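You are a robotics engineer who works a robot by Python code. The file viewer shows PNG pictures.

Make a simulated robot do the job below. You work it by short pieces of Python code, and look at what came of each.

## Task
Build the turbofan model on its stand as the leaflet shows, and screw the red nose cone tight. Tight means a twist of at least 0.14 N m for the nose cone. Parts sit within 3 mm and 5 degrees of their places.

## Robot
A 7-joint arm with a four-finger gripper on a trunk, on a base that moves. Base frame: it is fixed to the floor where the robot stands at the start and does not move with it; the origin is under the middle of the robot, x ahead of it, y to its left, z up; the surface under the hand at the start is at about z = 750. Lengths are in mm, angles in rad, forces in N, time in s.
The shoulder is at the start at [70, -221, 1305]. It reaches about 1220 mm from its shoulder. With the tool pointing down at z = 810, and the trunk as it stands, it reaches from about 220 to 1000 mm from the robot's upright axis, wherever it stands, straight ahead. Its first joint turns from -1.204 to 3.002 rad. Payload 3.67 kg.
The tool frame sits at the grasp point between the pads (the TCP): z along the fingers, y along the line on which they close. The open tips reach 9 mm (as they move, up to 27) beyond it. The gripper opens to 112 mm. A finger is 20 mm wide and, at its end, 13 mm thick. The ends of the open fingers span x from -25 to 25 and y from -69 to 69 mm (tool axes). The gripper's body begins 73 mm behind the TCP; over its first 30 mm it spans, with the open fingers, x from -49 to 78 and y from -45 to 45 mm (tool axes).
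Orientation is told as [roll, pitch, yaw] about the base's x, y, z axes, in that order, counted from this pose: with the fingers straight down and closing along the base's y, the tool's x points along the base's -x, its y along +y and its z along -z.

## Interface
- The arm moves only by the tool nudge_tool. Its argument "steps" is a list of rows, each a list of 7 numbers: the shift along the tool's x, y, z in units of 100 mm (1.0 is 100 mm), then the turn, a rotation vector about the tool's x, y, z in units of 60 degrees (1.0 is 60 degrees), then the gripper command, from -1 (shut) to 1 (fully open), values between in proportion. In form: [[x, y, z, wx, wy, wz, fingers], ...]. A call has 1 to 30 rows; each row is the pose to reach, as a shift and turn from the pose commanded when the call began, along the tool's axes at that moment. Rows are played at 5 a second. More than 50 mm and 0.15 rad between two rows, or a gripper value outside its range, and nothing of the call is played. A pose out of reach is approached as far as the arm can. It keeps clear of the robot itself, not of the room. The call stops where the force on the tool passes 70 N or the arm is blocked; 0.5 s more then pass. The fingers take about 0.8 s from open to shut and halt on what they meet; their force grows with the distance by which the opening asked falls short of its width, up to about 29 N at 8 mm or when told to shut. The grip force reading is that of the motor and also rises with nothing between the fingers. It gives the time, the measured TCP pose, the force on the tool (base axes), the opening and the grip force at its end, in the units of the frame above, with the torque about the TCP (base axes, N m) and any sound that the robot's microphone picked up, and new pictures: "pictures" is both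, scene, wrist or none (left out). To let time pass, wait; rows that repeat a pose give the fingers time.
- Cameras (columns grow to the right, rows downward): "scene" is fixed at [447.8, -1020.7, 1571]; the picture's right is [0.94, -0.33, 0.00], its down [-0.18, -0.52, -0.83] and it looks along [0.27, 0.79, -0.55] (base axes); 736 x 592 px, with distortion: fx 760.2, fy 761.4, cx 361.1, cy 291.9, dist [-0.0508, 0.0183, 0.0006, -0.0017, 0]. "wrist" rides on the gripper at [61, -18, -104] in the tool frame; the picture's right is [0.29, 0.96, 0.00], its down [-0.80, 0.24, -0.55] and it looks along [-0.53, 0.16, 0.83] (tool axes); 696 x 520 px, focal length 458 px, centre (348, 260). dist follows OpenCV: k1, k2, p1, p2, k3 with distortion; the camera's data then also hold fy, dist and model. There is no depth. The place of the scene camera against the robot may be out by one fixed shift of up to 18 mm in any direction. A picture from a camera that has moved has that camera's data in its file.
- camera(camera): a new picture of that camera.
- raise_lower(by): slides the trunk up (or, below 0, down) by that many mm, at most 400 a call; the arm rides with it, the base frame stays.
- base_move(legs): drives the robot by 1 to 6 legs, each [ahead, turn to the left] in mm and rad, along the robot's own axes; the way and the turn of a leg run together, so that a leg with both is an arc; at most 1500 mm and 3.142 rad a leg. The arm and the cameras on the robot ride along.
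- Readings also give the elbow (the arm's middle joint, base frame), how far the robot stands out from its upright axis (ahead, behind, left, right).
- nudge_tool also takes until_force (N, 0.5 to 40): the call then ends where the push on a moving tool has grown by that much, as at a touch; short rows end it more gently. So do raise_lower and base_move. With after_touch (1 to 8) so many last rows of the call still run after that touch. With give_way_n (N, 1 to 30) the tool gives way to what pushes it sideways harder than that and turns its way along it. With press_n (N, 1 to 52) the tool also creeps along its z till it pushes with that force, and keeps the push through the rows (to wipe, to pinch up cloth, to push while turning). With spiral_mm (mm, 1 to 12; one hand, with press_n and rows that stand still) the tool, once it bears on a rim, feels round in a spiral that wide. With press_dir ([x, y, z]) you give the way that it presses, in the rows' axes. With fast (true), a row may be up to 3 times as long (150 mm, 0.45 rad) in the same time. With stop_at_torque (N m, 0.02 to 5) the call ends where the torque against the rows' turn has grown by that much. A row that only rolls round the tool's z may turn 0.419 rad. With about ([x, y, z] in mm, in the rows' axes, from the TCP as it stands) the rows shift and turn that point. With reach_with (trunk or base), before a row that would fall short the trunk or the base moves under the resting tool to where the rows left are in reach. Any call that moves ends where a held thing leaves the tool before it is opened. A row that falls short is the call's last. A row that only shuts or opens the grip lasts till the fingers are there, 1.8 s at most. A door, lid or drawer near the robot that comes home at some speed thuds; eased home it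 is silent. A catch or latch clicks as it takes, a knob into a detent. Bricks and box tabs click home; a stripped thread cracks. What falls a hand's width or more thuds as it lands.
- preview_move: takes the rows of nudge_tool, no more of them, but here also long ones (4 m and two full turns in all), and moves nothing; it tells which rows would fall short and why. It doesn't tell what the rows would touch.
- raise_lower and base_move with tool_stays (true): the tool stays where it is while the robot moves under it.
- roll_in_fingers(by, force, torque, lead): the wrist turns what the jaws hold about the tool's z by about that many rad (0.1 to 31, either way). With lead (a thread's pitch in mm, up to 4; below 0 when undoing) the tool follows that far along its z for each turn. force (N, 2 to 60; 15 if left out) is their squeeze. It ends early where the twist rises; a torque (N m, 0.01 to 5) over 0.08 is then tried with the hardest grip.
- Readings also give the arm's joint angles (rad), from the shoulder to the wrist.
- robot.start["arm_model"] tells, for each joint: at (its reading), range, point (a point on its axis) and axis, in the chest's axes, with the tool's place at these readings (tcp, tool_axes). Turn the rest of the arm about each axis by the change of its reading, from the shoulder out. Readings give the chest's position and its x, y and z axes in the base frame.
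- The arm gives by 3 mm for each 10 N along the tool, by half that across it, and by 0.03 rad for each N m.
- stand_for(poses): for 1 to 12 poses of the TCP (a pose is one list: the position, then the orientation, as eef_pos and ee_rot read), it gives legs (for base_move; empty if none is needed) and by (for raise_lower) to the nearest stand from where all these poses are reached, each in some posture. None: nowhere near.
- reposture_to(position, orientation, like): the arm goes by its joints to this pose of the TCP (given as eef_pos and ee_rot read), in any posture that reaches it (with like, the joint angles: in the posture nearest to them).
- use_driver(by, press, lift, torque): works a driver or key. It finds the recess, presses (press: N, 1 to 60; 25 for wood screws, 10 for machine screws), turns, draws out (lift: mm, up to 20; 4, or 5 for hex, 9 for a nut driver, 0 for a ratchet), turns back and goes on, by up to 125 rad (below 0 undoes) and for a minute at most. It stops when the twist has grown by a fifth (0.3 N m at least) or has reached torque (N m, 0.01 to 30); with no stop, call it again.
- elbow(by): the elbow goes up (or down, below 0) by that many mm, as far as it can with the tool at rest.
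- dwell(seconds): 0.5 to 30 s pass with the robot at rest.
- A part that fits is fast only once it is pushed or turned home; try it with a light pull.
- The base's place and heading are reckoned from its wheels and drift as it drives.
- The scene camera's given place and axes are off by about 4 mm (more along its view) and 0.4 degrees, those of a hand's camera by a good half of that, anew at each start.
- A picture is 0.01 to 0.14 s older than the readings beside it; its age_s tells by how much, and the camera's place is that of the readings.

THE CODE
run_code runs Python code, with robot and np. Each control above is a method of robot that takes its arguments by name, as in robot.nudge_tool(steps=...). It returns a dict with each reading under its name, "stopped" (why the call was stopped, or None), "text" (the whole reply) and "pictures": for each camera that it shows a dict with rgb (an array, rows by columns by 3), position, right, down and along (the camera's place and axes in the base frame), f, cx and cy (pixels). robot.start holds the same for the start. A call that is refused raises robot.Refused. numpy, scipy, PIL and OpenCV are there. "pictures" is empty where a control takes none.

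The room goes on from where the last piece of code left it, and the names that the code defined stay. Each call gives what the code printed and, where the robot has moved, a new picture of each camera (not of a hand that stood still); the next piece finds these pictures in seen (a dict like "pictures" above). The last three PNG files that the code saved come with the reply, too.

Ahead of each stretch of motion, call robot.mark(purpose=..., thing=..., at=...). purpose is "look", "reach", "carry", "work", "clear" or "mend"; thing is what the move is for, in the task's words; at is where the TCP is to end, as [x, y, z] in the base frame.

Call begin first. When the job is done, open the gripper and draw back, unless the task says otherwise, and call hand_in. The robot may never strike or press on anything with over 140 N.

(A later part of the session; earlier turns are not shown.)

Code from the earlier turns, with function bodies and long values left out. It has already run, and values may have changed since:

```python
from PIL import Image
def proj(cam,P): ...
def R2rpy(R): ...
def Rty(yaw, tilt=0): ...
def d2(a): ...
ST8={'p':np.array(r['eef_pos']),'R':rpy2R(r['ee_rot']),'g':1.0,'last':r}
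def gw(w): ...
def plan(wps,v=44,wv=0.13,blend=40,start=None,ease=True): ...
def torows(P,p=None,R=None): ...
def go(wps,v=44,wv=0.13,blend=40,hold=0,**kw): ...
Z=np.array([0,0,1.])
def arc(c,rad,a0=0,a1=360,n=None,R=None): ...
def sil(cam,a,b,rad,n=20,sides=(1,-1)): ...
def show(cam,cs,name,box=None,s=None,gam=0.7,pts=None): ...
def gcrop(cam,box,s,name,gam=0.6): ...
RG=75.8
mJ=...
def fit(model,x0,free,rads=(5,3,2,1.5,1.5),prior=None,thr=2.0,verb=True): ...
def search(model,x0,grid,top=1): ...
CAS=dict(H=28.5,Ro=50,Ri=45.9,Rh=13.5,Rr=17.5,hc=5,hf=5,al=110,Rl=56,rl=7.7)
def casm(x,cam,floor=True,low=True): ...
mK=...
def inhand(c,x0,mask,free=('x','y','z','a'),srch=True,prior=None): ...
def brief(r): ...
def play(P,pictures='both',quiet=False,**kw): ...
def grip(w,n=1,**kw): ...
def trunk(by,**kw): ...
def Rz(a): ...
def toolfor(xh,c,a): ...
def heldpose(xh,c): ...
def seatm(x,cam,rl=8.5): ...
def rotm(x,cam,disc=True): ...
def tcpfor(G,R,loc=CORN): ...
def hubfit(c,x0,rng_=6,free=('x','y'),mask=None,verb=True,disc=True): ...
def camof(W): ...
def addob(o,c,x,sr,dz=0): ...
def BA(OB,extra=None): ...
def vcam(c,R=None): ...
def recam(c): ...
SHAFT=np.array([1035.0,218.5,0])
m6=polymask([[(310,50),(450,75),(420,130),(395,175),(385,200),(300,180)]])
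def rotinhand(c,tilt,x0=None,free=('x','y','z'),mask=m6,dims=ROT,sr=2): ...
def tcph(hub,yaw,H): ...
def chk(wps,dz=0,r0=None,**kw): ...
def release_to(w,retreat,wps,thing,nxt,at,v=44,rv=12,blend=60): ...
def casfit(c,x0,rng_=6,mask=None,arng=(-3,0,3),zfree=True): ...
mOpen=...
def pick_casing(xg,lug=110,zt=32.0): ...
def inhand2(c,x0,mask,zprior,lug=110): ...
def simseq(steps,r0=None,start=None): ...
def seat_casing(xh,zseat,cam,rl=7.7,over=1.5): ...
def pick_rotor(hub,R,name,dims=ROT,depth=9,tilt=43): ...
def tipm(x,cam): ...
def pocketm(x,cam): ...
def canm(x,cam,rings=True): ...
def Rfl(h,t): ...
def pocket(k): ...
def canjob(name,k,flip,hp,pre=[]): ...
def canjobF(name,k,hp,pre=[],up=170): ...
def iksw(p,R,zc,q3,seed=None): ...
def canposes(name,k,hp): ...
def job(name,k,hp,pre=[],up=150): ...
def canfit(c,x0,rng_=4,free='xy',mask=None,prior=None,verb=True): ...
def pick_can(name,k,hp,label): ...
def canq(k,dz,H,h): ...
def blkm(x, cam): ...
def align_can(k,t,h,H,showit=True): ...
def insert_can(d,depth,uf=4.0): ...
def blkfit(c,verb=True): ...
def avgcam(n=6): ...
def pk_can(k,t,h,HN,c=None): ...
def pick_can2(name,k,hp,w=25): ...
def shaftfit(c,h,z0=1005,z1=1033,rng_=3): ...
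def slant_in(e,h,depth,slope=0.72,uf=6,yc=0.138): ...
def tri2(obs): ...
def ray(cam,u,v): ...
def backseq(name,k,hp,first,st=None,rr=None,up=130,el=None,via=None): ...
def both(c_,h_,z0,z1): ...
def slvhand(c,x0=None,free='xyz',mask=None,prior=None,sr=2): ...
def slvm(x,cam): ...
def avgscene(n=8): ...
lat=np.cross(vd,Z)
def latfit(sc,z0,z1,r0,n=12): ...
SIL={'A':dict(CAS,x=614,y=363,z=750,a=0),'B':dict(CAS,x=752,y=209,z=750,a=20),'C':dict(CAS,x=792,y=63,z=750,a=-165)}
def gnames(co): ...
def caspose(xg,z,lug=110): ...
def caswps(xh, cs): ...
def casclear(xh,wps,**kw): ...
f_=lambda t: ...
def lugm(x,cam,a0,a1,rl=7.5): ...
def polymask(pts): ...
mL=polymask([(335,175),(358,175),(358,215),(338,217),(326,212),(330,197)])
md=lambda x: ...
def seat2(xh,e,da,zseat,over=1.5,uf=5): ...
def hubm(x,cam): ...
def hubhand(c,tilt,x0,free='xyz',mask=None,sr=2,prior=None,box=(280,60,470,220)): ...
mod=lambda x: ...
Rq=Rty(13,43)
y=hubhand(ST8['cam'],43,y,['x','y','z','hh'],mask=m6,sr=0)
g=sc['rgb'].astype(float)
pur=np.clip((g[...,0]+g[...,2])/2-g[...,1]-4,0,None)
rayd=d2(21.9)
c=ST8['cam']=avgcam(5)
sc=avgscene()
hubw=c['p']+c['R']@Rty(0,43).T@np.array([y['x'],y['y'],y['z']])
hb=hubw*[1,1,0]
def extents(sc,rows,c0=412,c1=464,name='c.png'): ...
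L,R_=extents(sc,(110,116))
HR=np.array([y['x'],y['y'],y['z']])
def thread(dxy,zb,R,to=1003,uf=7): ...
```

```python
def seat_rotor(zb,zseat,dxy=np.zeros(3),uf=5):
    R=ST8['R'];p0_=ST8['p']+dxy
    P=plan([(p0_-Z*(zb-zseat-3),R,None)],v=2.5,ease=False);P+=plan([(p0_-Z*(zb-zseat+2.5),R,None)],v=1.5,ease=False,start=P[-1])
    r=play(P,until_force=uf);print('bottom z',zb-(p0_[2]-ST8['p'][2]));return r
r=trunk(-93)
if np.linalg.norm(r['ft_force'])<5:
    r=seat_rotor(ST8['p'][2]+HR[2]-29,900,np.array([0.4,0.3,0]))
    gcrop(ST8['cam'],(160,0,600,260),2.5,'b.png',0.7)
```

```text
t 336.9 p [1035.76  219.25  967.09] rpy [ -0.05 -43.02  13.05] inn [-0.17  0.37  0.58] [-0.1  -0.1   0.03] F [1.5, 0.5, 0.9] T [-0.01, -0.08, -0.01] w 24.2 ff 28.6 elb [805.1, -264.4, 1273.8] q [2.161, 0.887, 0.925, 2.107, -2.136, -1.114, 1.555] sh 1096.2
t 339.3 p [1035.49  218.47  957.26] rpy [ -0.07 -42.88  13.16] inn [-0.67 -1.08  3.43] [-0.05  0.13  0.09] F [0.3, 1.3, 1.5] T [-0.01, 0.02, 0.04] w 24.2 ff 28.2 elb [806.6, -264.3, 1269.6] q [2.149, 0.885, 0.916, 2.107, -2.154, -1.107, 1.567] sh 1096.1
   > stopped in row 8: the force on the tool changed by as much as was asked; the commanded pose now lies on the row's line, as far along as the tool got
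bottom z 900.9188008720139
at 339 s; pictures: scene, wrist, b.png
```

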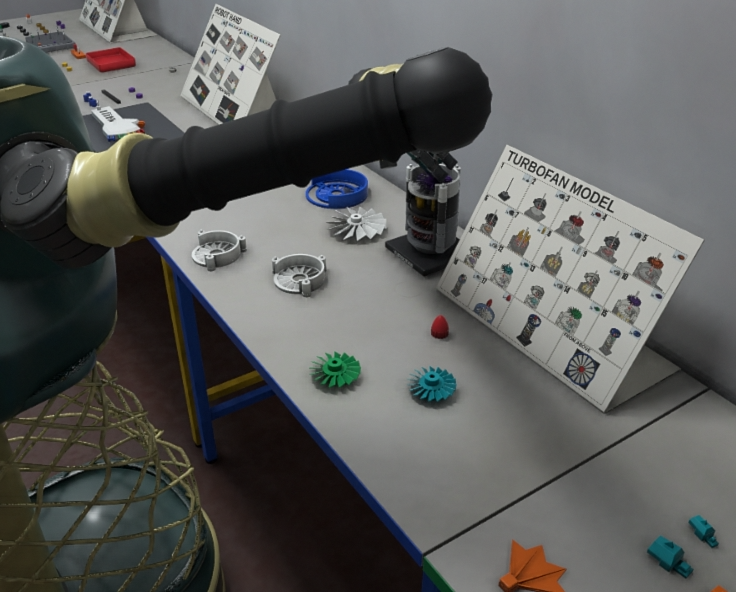

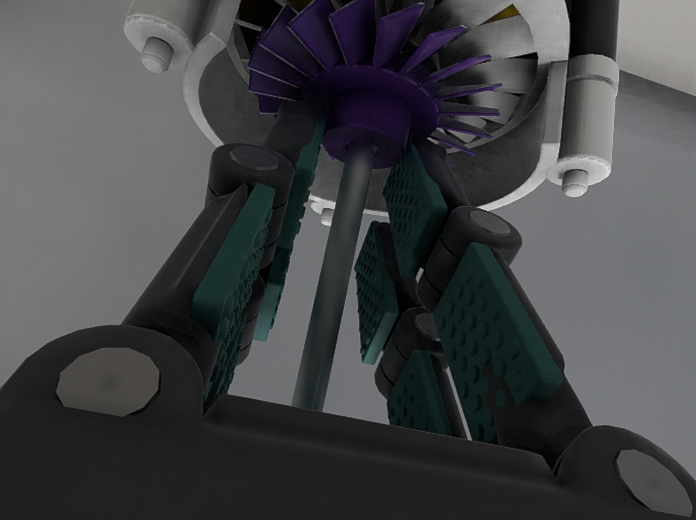

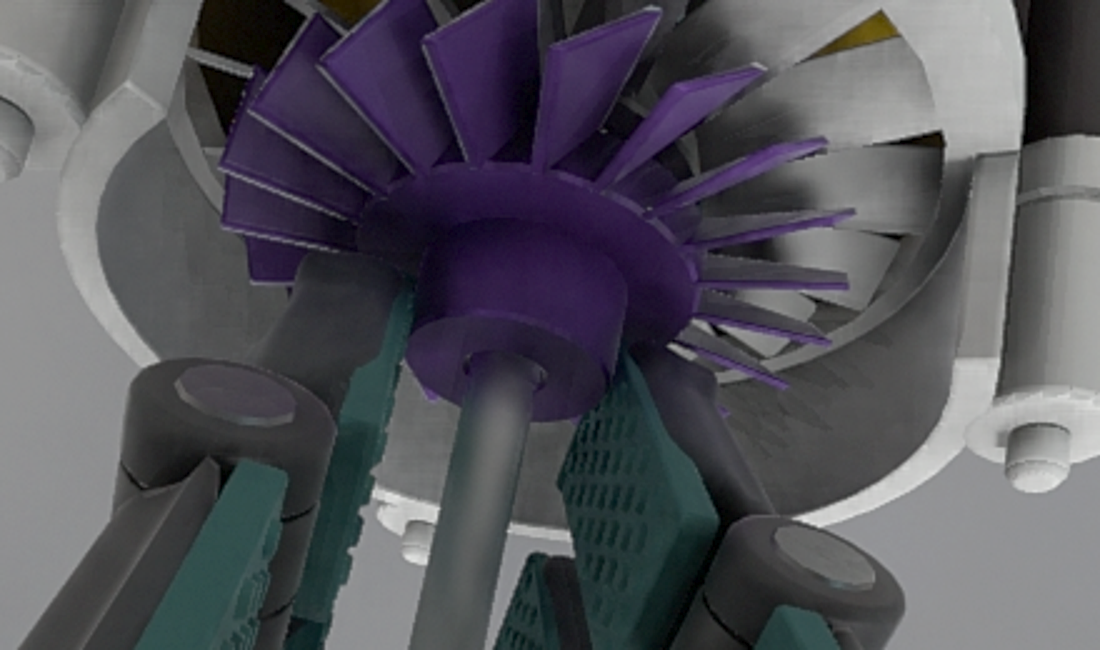

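```python
c=ST8['cam']=avgcam(3)
def topm(x,cam):
    c0=np.array([x['x'],x['y'],x['z']]);a=x['a'];cs=[arc(c0,46,a-122,a+122,70),arc(c0,50,a+12,a+100,22),arc(c0,50,a-100,a-12,22)]
    for k_ in (0,110,-110):
        L=c0+56*d2(a+k_);cs+=[arc(L+Z*5.15,2.0,n=12),arc(L,7.25,n=20)]+sil(cam,L+Z*0.7,L+Z*4,2.85,4)
    return cs
mT=m6.copy();mT[:175,245:505]=False
md=lambda x:[(c,topm(x,c),mT)]
T1=search(md,dict(x=1035.7,y=219.4,z=929.3,a=13),{'x':np.arange(-2,2.1,.5),'y':np.arange(-2,2.1,.5),'z':np.arange(-1.5,1.6,.5)});T1=fit(md,T1,list('xyza'),rads=(2,1.5,1.2),thr=1)
show(c,topm(T1,c),'a.png',box=(100,0,640,260),s=2.5,gam=0.8)
y2=hubhand(c,43,y,['x','y','z'],mask=m6,sr=0);show(c,topm(T1,c),'a.png',box=(100,0,640,260),s=2.5,gam=0.8)
hw=c['p']+c['R']@Rty(0,43).T@np.array([y2['x'],y2['y'],y2['z']]);print('hub top',hw,'casing top',T1)
R=ST8['R'];p=ST8['p']
ret=[(p+Z*16,R,gw(32)),(p+Z*32-55*d2(13),R,gw(40))]
for nm,lug in [('B',110),('B',-110),('A',-110)]:
    print('=====',nm,lug)
    ph,Rh=caspose(SIL[nm],865,lug);yw=(SIL[nm]['a']+lug)%360-180;yq=(13+lug)%360-180
    ptop=SHAFT+RG*d2(13+lug)+Z*1082;mid=(ph+np.array([950,200,0]))/2;mid[2]=960
    mid2=(ph+ptop)/2;mid2[2]=1082
    simseq([('go',ret+[(mid,Rty((13+yw)/2,15),1),(ph,Rh,1)]),('go',[(ph-Z*83,Rh,None)]),('trunk',90),('go',[(mid2,Rty((yw+yq)/2),None),(ptop,Rty(yq),None)]),('trunk',-96)])
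```

```text
search [(0, [-2.0, -2.0, -1.5]), (0, [-2.0, -2.0, -1.0]), (0, [-2.0, -2.0, -0.5])]
numpy/_core/fromnumeric.py:3860: RuntimeWarning: Mean of empty slice.
  return _methods._mean(a, axis=axis, dtype=dtype,
numpy/_core/_methods.py:144: RuntimeWarning: invalid value encountered in scalar divide
  ret = ret.dtype.type(ret / rcount)
{'x': (1033.7, 0.0), 'y': (217.4, 0.0), 'z': (927.8, 0.0), 'a': (13.0, 0.0)} n 0 / 234 med nan
{'x': (-1.28, 0.22), 'y': (0.1, 0.05), 'z': (-27.1, 0.13)} n 82 / 96 med 0.2
hub top [1034.17  218.24  930.17] casing top {'x': 1033.7, 'y': 217.4, 'z': 927.8, 'a': 13.0}
===== B 110
14 rows; elbow max (734, -410, 1310) min (789, -354, 1269) end (789, -354, 1269) q [ 2.03  0.67  1.06  2.37 -1.47 -1.17  2.86] margins [0.74 1.07 1.5  0.14 0.74 0.62 0.14] err 0.0
2 rows; elbow max (802, -344, 1247) min (815, -334, 1223) end (815, -334, 1223) q [ 1.91  0.63  0.97  2.35 -1.65 -1.1   2.93] margins [1.   1.03 1.55 0.15 1.21 0.87 0.07] err 0.0
trunk 90 elbow z 1313.0
11 rows; elbow max (755, -389, 1389) min (807, -343, 1323) end (775, -367, 1377) q [ 2.08  0.7   1.1   1.73 -1.21 -1.39  2.31] margins [0.83 1.05 1.46 0.17 1.27 0.62 0.11] err 0.0
trunk -96 elbow z 1281.0
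===== B -110
15 rows; elbow max (698, -469, 1281) min (681, -497, 1253) end (681, -497, 1253) q [ 2.19  1.    0.85  2.45 -1.5  -1.21  0.15] margins [0.67 1.3  1.64 0.07 0.74 0.8  1.41] err 0.0
2 rows; elbow max (697, -489, 1237) min (713, -480, 1219) end (713, -480, 1219) q [ 2.05  0.96  0.78  2.42 -1.69 -1.11  0.22] margins [0.85 1.36 1.75 0.07 1.17 0.85 2.79] err 0.0
trunk 90 elbow z 1309.0
11 rows; elbow max (678, -484, 1378) min (705, -485, 1317) end (706, -457, 1377) q [ 2.21  0.89  0.93  1.79 -1.21 -1.39 -0.31] margins [0.68 1.29 1.63 0.11 1.23 0.62 2.69] err 0.0
trunk -96 elbow z 1281.0
===== A -110
14 rows; elbow max (771, -342, 1321) min (712, -456, 1276) end (814, -248, 1311) q [ 2.07  0.45  1.09  2.5  -1.48 -1.08  1.1 ] margins [0.71 0.85 1.47 0.01 0.74 0.83 1.41] err 0.0
2 rows; elbow max (829, -232, 1285) min (844, -217, 1255) end (844, -217, 1255) q [ 1.94  0.39  0.98  2.48 -1.71 -1.03  1.2 ] margins [0.96 0.79 1.53 0.02 1.16 0.96 1.81] err 0.0
trunk 90 elbow z 1345.0
14 rows; elbow max (733, -407, 1405) min (834, -240, 1358) end (708, -462, 1363) q [ 2.17  0.91  0.99  1.79 -1.24 -1.42 -0.3 ] margins [0.72 0.84 1.54 0.04 1.21 0.59 1.88] err 0.0
trunk -96 elbow z 1267.0
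at 339 s; pictures: a.png
```

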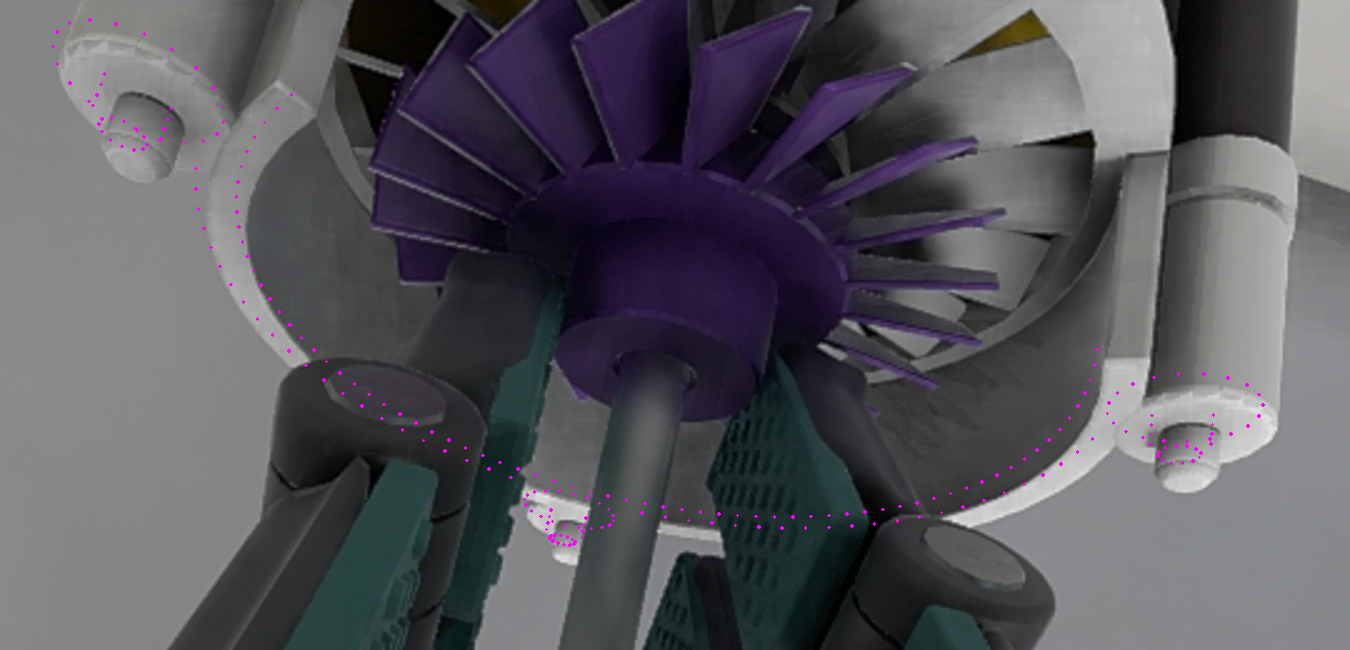

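```python
def topm(x,cam):
    c0=np.array([x['x'],x['y'],x['z']]);a=x['a'];cs=[arc(c0,46,a-122,a+122,70),arc(c0,49.7,a+12,a+100,22),arc(c0,49.7,a-100,a-12,22)]
    for k_ in (0,110,-110):
        L=c0+56*d2(a+k_);w=cam['position']-L;aw=np.degrees(np.arctan2(w[1],w[0]))
        cs+=[arc(L+Z*x['hp'],2.0,aw+100,aw+260,n=10),arc(L,7.25,aw-70,aw+70,n=14),arc(L,2.9,aw-60,aw+60,n=8)]+sil(cam,L+Z*0.7,L+Z*4,2.9,5)
    return cs
mT=~polymask([(246,0),(505,0),(505,160),(470,200),(525,215),(600,420),(696,520),(0,520),(120,320),(205,145),(246,135)])
mT|=polymask([(312,180),(338,180),(332,232),(305,232)])|polymask([(368,195),(388,200),(390,220),(364,218)])
md=lambda x:[(c,topm(x,c),mT)]
T1=search(md,dict(x=1035.2,y=218.8,z=929.8,a=13,hp=5.3),{'x':np.arange(-2,2.1,.5),'y':np.arange(-2,2.1,.5),'z':np.arange(-1.5,1.6,.5)});T1=fit(md,T1,list('xyza')+['hp'],rads=(2,1.5,1.2),thr=1)
show(c,topm(T1,c),'a.png',box=(100,0,640,260),s=2.5,gam=0.8);print('hub top',hw)
```

```text
search [(472, [-1.5, 0.0, 0.5]), (460, [-1.0, 0.0, 0.5]), (429, [-2.0, 0.0, 0.5])]
{'x': (1034.09, 0.05), 'y': (218.98, 0.02), 'z': (930.02, 0.03), 'a': (12.9, 0.04), 'hp': (5.51, 0.04)} n 157 / 240 med 0.26
hub top [1034.17  218.24  930.17]
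at 339 s; pictures: a.png
```

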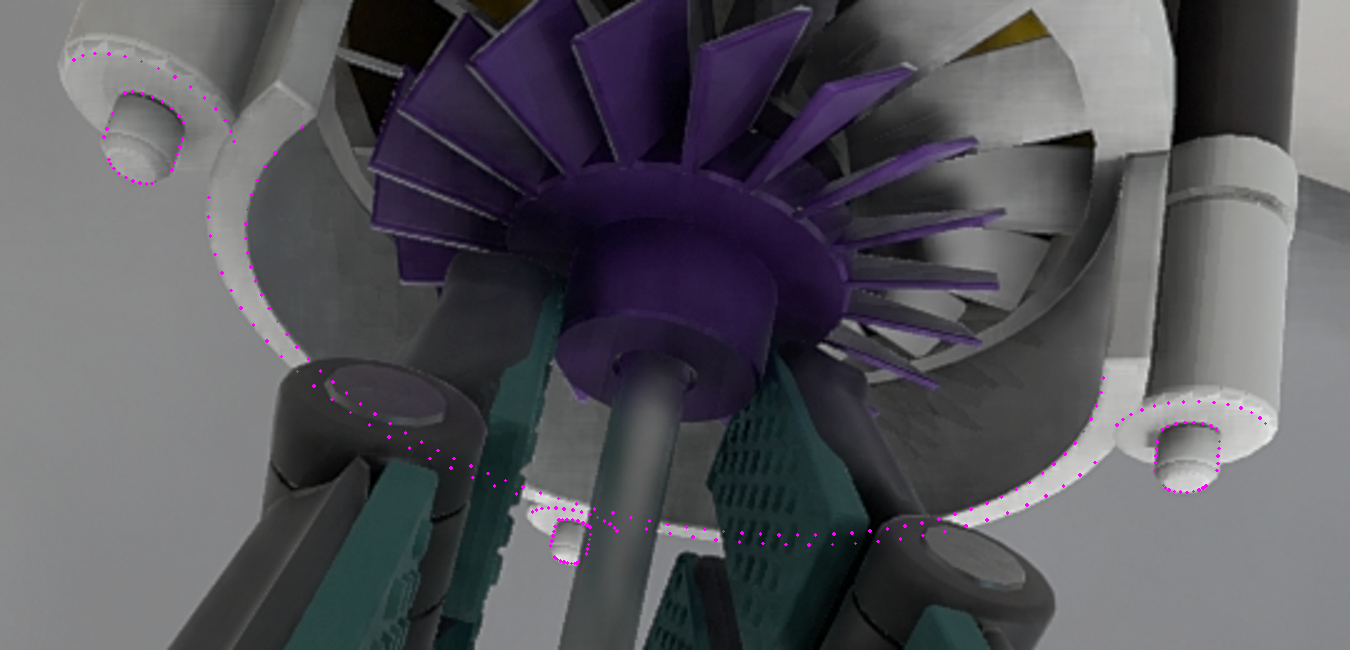

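```python
SIL['B'].update(x=750,y=212)
ph,Rh=caspose(SIL['B'],865,-110)
wps=[(np.array([870,160,960.]),Rty(50,15),1),(ph,Rh,1)]
pv=robot.preview_move(steps=torows(plan(ret+wps+[(ph-Z*83,Rh,None)],blend=50)));print(pv['text'])
assert 'every row' in pv['text']
r=release_to(32,ret,wps,"purple rotor","silver casing",ph-Z*83,rv=12,blend=50)
c=ST8['cam']=avgcam(2)
xg=casfit(c,SIL['B'],6,mask=mOpen,arng=(-9,-6,-3,0,3,6,9));show(c,casm(xg,c),'a.png',gam=1.2)
```

```text
every row is in reach
t 339.8 p [1035.56  218.63  956.62] rpy [ -0.04 -42.87  13.11] inn [ 0.21  0.43 -1.76] [ 0.05  0.04 -0.04] F [0.1, 0.7, -0.2] T [0.0, -0.03, -0.03] w 31.7 ff 0.0 elb [806.6, -264.3, 1269.6] q [2.149, 0.885, 0.916, 2.108, -2.154, -1.107, 1.569] sh 1096.1
   > mean force: [0.57, 0.26, 0.21]
t 344.4 p [749.28 137.34 864.54] rpy [-0.12 -0.03 89.91] inn [-1.23  1.95 -0.78] [ 0.09 -0.33 -0.26] F [-0.7, 0.3, -0.2] T [0.0, 0.01, -0.03] w 112.0 ff 0.0 elb [783.2, -309.6, 1257.5] q [2.196, 0.981, 0.845, 2.449, -1.497, -1.201, 0.166] sh 1095.3
search [(976, [0.0, 2.0, 0.0]), (931, [1.0, 2.0, 0.0]), (904, [0.0, 1.0, 0.0])]
{'x': (750.48, 0.03), 'y': (213.74, 0.06), 'z': (750.2, 0.09), 'a': (19.02, 0.05)} n 303 / 309 med 0.17
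at 344 s; pictures: scene, wrist, a.png
```

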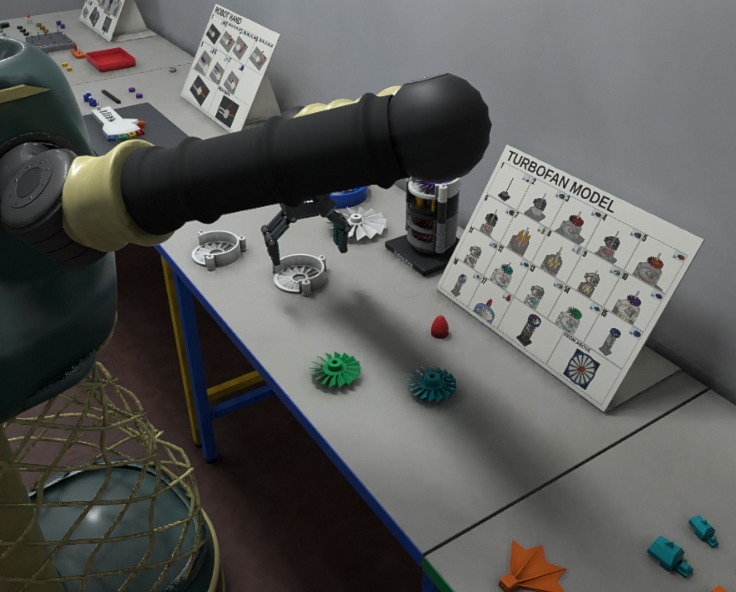

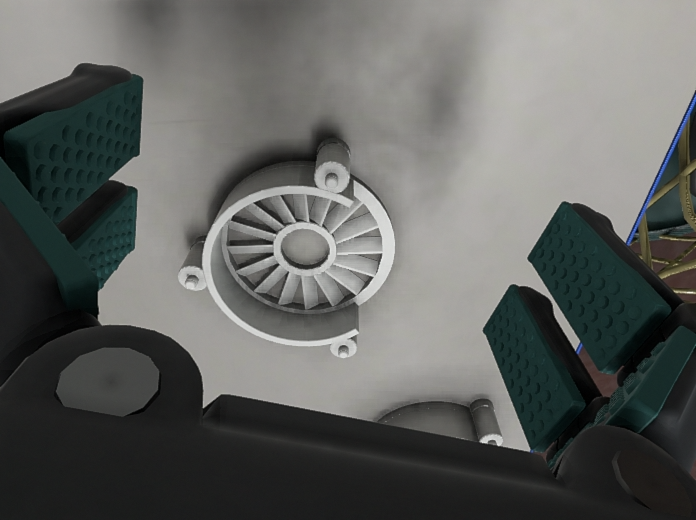

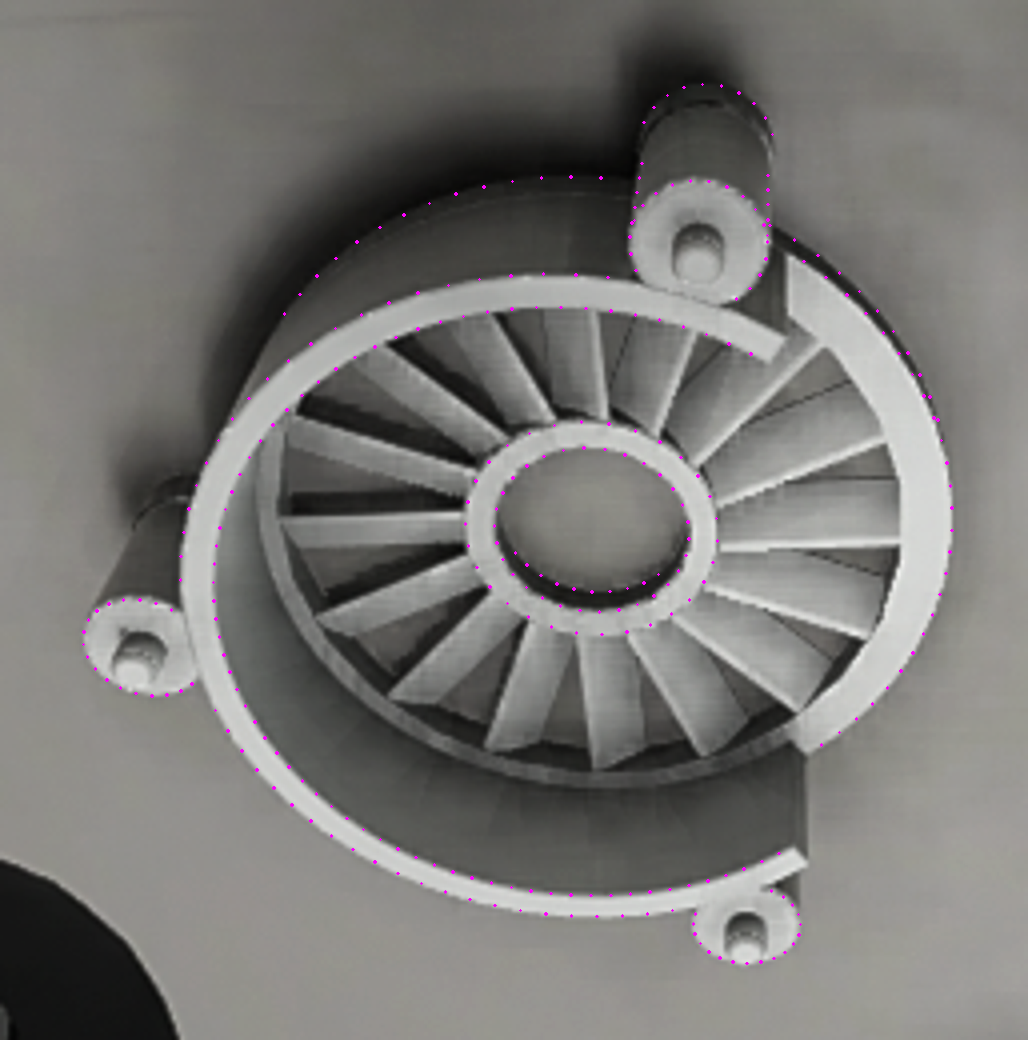

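```python
def grab_casing(xg,lug):
    xg=dict(xg,z=750);robot.mark(purpose="reach",thing="silver casing",at=caspose(xg,782,lug)[0].tolist())
    r=pick_casing(xg,lug)
    x0=dict(CAS,x=RG,y=0,z=750-ST8['p'][2],a=180-lug,rx=0,ry=0)
    ST8['cam']=avgcam(2);x,cv=inhand(ST8['cam'],x0,mJ,prior={'z':(750-ST8['p'][2],0.1)});show(cv,casm(x,cv),'b.png',box=(180,90,460,430),s=3,gam=1)
    L=np.array([x['x'],x['y'],0])+56*d2(x['a']+lug);print('lug in hand',L)
    if r['stopped'] or abs(L[0]-19.8)>1.6 or abs(L[1])>2.0: print('NOT GRIPPED');return None
    r=grip(None)
    ST8['cam']=avgcam(3);xh,cv=inhand2(ST8['cam'],CAS,mK,-(ST8['p'][2]-750),lug);print(xh);show(cv,casm(xh,cv),'a.png',box=(220,150,420,430),s=3.5,gam=1)
    return xh
xh=grab_casing(xg,-110)
```

```text
t 347.6 p [749.19 138.05 782.13] rpy [-0.03 -0.01 88.98] inn [0.01 0.28 0.35] [ 0.03 -0.12 -0.17] F [-0.1, -0.2, 0.0] T [0.02, -0.01, 0.02] w 32.8 ff 0.1 elb [810.6, -286.4, 1224.0] q [2.051, 0.941, 0.778, 2.424, -1.684, -1.107, 0.251] sh 1096.3
search [(404, [-1.0, 0.5, np.float64(0.0), 0.0]), (401, [-0.5, 0.5, np.float64(-1.0), 0.0]), (396, [0.0, 0.5, np.float64(-1.0), 0.0])]
{'x': (75.3, 0.14), 'y': (0.69, 0.06), 'z': (-32.73, 0.16), 'a': (290.36, 0.08)} n 124 / 309 med 0.34
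lug in hand [19.3   0.34  0.  ]
t 348.3 p [749.11 138.22 782.46] rpy [-0.04 -0.02 88.96] inn [-0.27  0.57  1.1 ] [ 0.05 -0.04 -0.1 ] F [0.0, -1.0, 1.4] T [0.04, -0.04, 0.03] w 16.0 ff 29.1 elb [813.8, -287.6, 1222.9] q [2.051, 0.937, 0.778, 2.423, -1.684, -1.105, 0.251] sh 1096.3
   > mean force: [-0.26, -0.12, 0.4]
search [(238, [-0.2, 1.0, np.float64(0.0)]), (233, [0.5, 1.0, np.float64(-0.5)]), (233, [0.2, 1.0, np.float64(-0.5)])]
{'lx': (19.79, 0.19), 'ly': (0.11, 0.1), 'z': (-32.85, 0.22), 'a': (290.44, 0.11)} n 65 / 309 med 0.25
{'H': 29, 'Ro': 50, 'Ri': 45.9, 'Rh': 13.5, 'Rr': 17.5, 'hc': 5, 'hf': 5, 'al': 110, 'Rl': 56, 'rl': 7.7, 'lx': 19.79027230964239, 'ly': 0.10676214143018925, 'z': -32.85352890059298, 'a': 290.43792987286906, 'rx': 0, 'ry': 0, 'x': np.float64(75.78863654884987), 'y': np.float64(0.5347837916420339)}
at 348 s; pictures: scene, wrist, b.png, a.png
```

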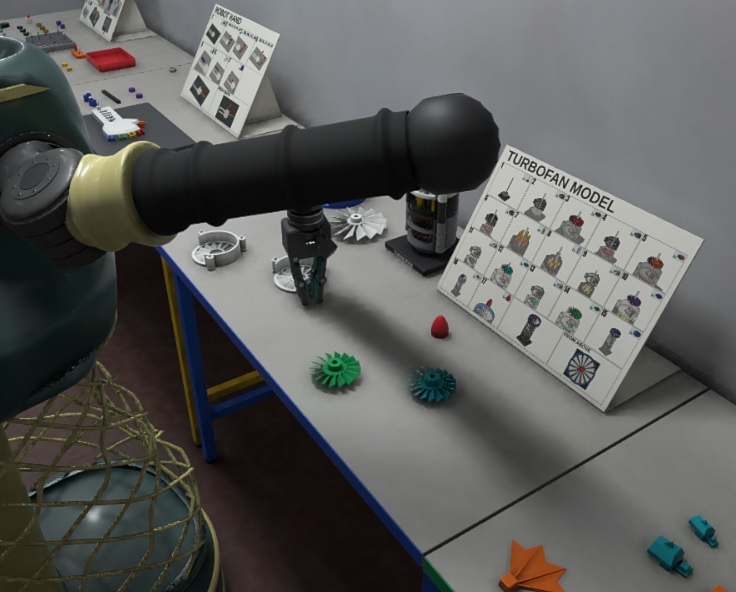

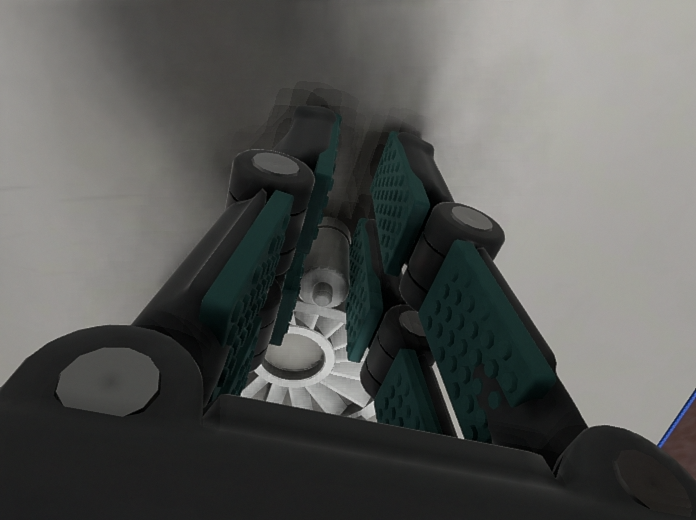

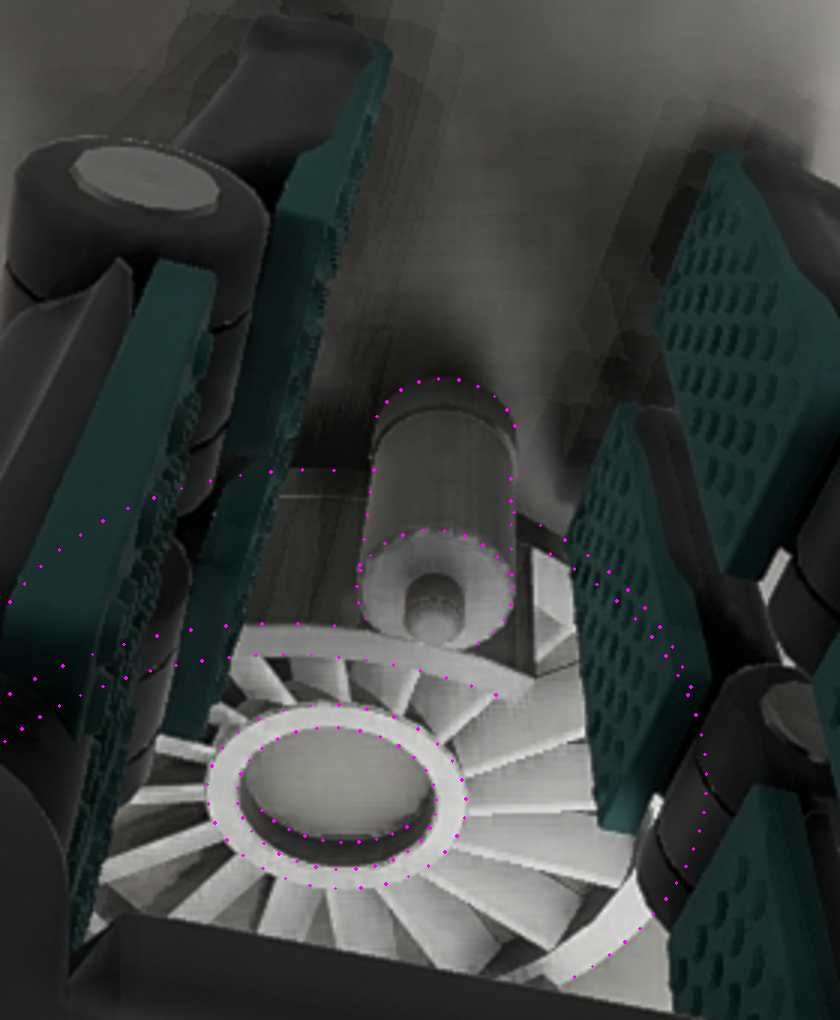

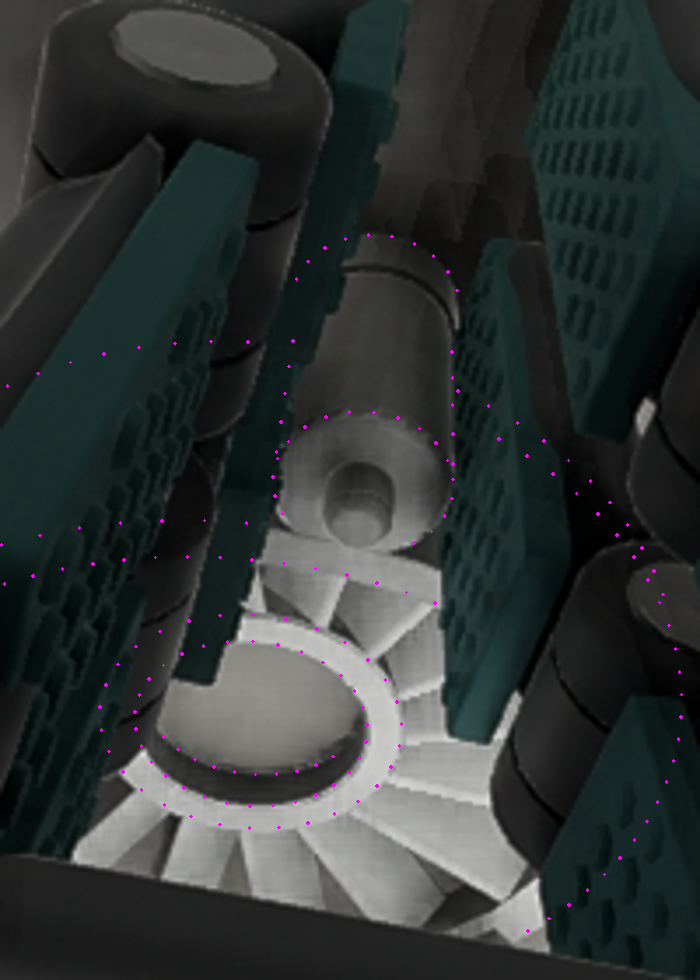

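```python
xh['a']-=360;yq=12.9-xh['a'];CT=np.array([1035.0,219.3,0])
pq,Rq=toolfor(xh,CT+Z*1050,12.9);print(pq,yq)
robot.mark(purpose="carry",thing="silver casing",at=(pq-Z*120).tolist())
trunk(90)
wps=caswps(xh,[([915,216,1060],85),([990,218,1058],yq),(CT+Z*1050,yq)])
casclear(xh,wps,blend=45);o=chk(wps,blend=45)
r=go(wps,blend=45)
if not r['stopped'] and np.linalg.norm(np.array(r['eef_pos'])-pq)<4:
    r=trunk(-96)
c=ST8['cam']=avgcam(4)
gcrop(c,(260,150,380,410),4,'b.png',0.7)
```

```text
[1025.59  144.1  1082.85] 82.46207012713094
t 349.9 p [749.06 137.96 872.38] rpy [-0.03 -0.02 88.94] inn [-0.14 -0.87 -0.27] [ 0.03  0.05 -0.12] F [0.0, -0.3, -0.4] T [0.01, 0.01, -0.02] w 16.0 ff 28.6 elb [811.7, -284.4, 1313.1] q [2.058, 0.939, 0.777, 2.424, -1.677, -1.107, 0.248] sh 1182.7
dist,z [(124, 1048), (87, 1059), (46, 1057), (16, 1053), (1, 1050)]
11 rows; elbow max (676, -482, 1383) min (710, -480, 1320) end (706, -456, 1378) q [ 2.22  0.89  0.93  1.79 -1.21 -1.39 -0.3 ] margins [0.66 1.29 1.63 0.1  1.24 0.61 2.7 ] err 0.0
t 352.6 p [1026.08  144.   1082.11] rpy [ 0.    0.03 82.5 ] inn [ 0.9  -0.18 -1.36] [-0.2   0.04  0.25] F [-1.0, -0.5, -0.9] T [-0.05, 0.02, 0.03] w 16.0 ff 29.0 elb [794.1, -270.1, 1378.1] q [2.218, 0.883, 0.925, 1.782, -1.206, -1.388, -0.307] sh 1184.7
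t 354.3 p [1026.43  144.17  986.12] rpy [-0.    0.06 82.54] inn [0.86 0.43 0.04] [-0.17 -0.03  0.22] F [-0.5, 0.5, -0.4] T [-0.04, 0.01, 0.01] w 16.0 ff 28.3 elb [795.3, -267.3, 1281.2] q [2.211, 0.885, 0.929, 1.784, -1.213, -1.386, -0.305] sh 1091.0
at 354 s; pictures: scene, wrist, b.png
```

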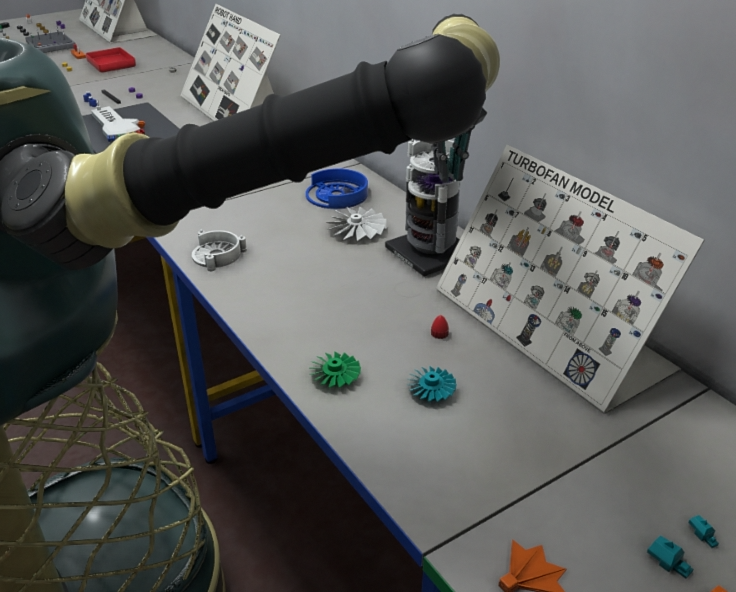

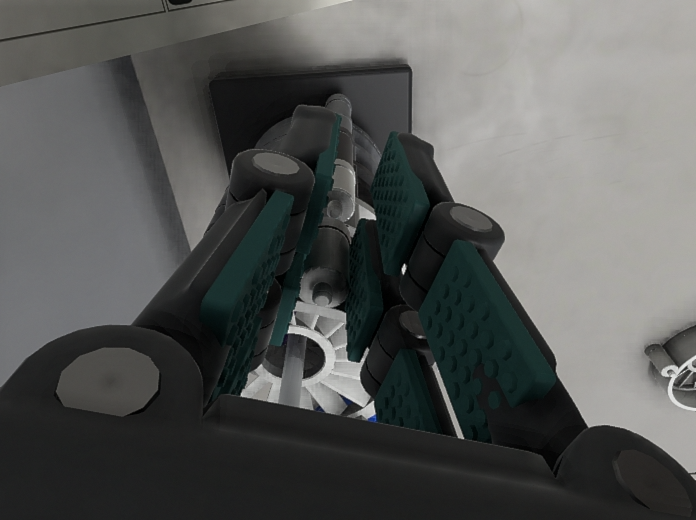

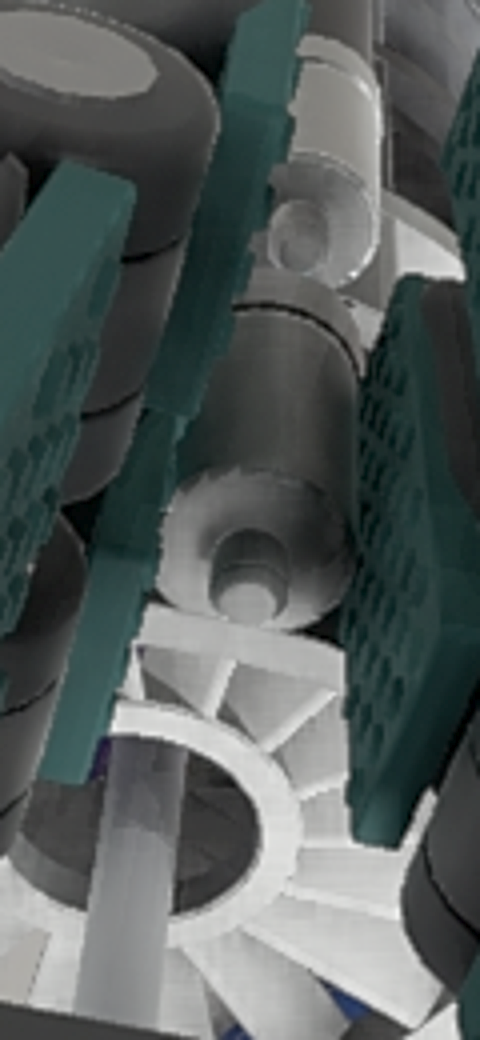

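```python
def lugoff(c,xh,lug,zseat,CT,a=12.9,off=(-0.1,0.75)):
    yaw=np.degrees(R2rpy(c['R']))[2]
    hp_=heldpose(xh,c);Lh=np.array([hp_['x'],hp_['y'],hp_['z']+29])+56*d2(hp_['a']+lug)
    yh=fit(lambda x:[(c,lugm(x,c,-100,60),mK)],dict(x=Lh[0],y=Lh[1],z=Lh[2],hp=5.3,rp=2.0,rl=7.25),['x','y'],rads=(2,1.5,1.0),thr=0.7)
    Lb=CT+Z*zseat+56*d2(a+lug)
    md=lambda x:[(c,lugm(x,c,-120,10),mL)]
    yb=search(md,dict(x=Lb[0],y=Lb[1],z=zseat,hp=5.3,rp=2.0,rl=7.25),{'x':np.arange(-2.5,2.6,.25),'y':np.arange(-2.5,2.6,.25)})
    yb=fit(md,yb,['x','y'],rads=(1.0,0.8),thr=0.7)
    show(c,lugm(yb,c,-120,10)+lugm(yh,c,-100,60),'a.png',box=(290,170,370,320),s=7,gam=0.8)
    show(c,lugm(yb,c,-120,10),'b.png',box=(310,178,360,228),s=18,gam=0.8)
    e=Rz(-yaw)@np.array([yb['x']-yh['x'],yb['y']-yh['y'],yb['z']-yh['z']]);print('held lug refit',Rz(-yaw)@(np.array([yh['x'],yh['y'],yh['z']])-Lh),'lower lug - held lug (hand)',e)
    xs_,mod,es=shaftfit(c,yaw,zseat+28,zseat+62)
    lug_h=Rz(-yaw)@(np.array([yb['x'],yb['y'],0])-c['p']);cy=es[1]+(lug_h[0]+56-es[0])*18/(es[0]+61)+(Rz(-yaw)@np.array([off[0],off[1],0]))[1]
    print('centre lateral offset',cy-xh['y'],'turn',np.degrees((cy-xh['y']-e[1])/56),'turn by yaw',a-hp_['a']);return e
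mL=polymask([(336,175),(360,175),(360,218),(338,218),(326,214),(330,197)])
e=lugoff(c,xh,-110,929.6,CT)
```

```text
{'x': (1028.94, 0.06), 'y': (163.75, 0.06)} n 28 / 48 med 0.34
search [(112, [np.float64(-1.0), np.float64(-0.8)]), (106, [np.float64(-2.2), np.float64(-1.5)]), (105, [np.float64(-2.0), np.float64(-1.2)])]
{'x': (1026.8, 0.06), 'y': (163.13, 0.07)} n 36 / 48 med 0.25
held lug refit [ 0.05 -0.09  0.  ] lower lug - held lug (hand) [ -0.88   2.04 -52.41]
search [(72, [0.6]), (72, [0.3]), (71, [0.9])]
{'s': (0.7, 0.04), 'r': (3.92, 0.04)} n 24 / 32 med 0.18
shaft in hand axes [74.81  1.62]
centre lateral offset 1.2813747719608402 turn -0.7739970828290558 turn by yaw -0.2573964553052601
at 354 s; pictures: a.png, b.png
```

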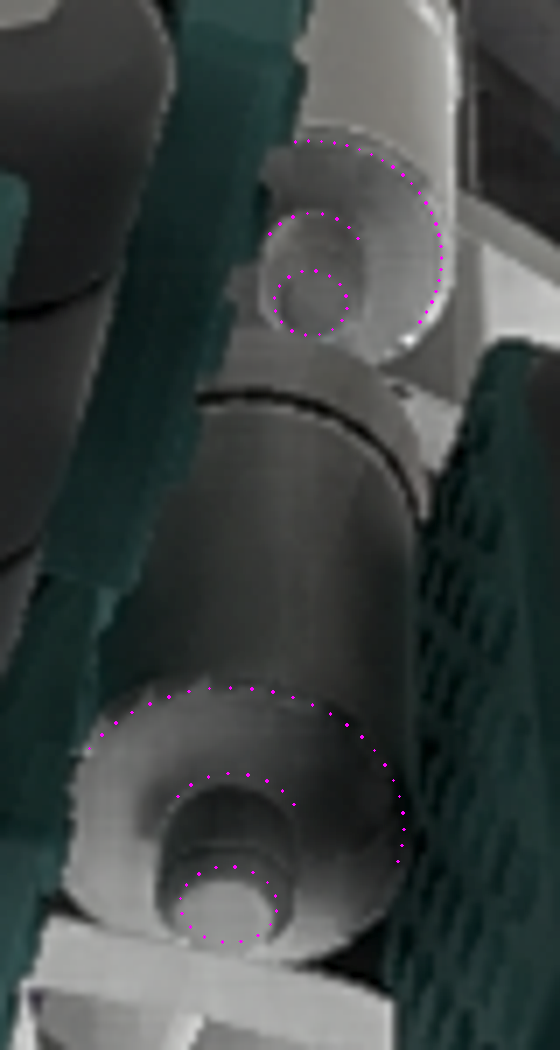

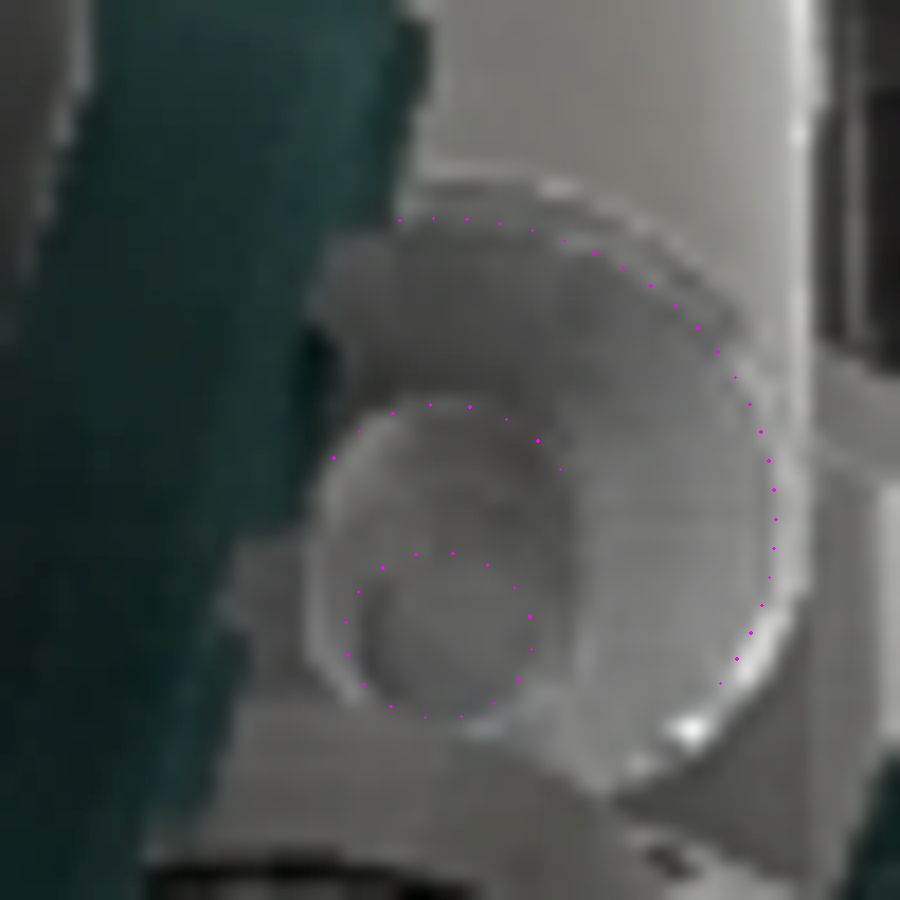

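```python
xh['z']=-32.4
r=seat2(xh,(-0.8,1.95),-0.45,929.3,over=2.0)
```

```text
t 357.2 p [1025.69  143.71  962.33] rpy [ 0.01  0.12 82.16] inn [1.46 0.06 2.64] [-0.12  0.02  0.07] F [-0.2, -0.4, 0.1] T [-0.02, 0.0, 0.01] w 16.0 ff 29.3 elb [799.7, -269.7, 1272.9] q [2.19, 0.89, 0.918, 1.798, -1.232, -1.358, -0.288] sh 1090.4
   > stopped in row 11: the force on the tool changed by as much as was asked; the commanded pose now lies on the row's line, as far along as the tool got
above seat [1.45 0.06 0.63]
at 357 s; pictures: scene, wrist, b.png, c.png
```

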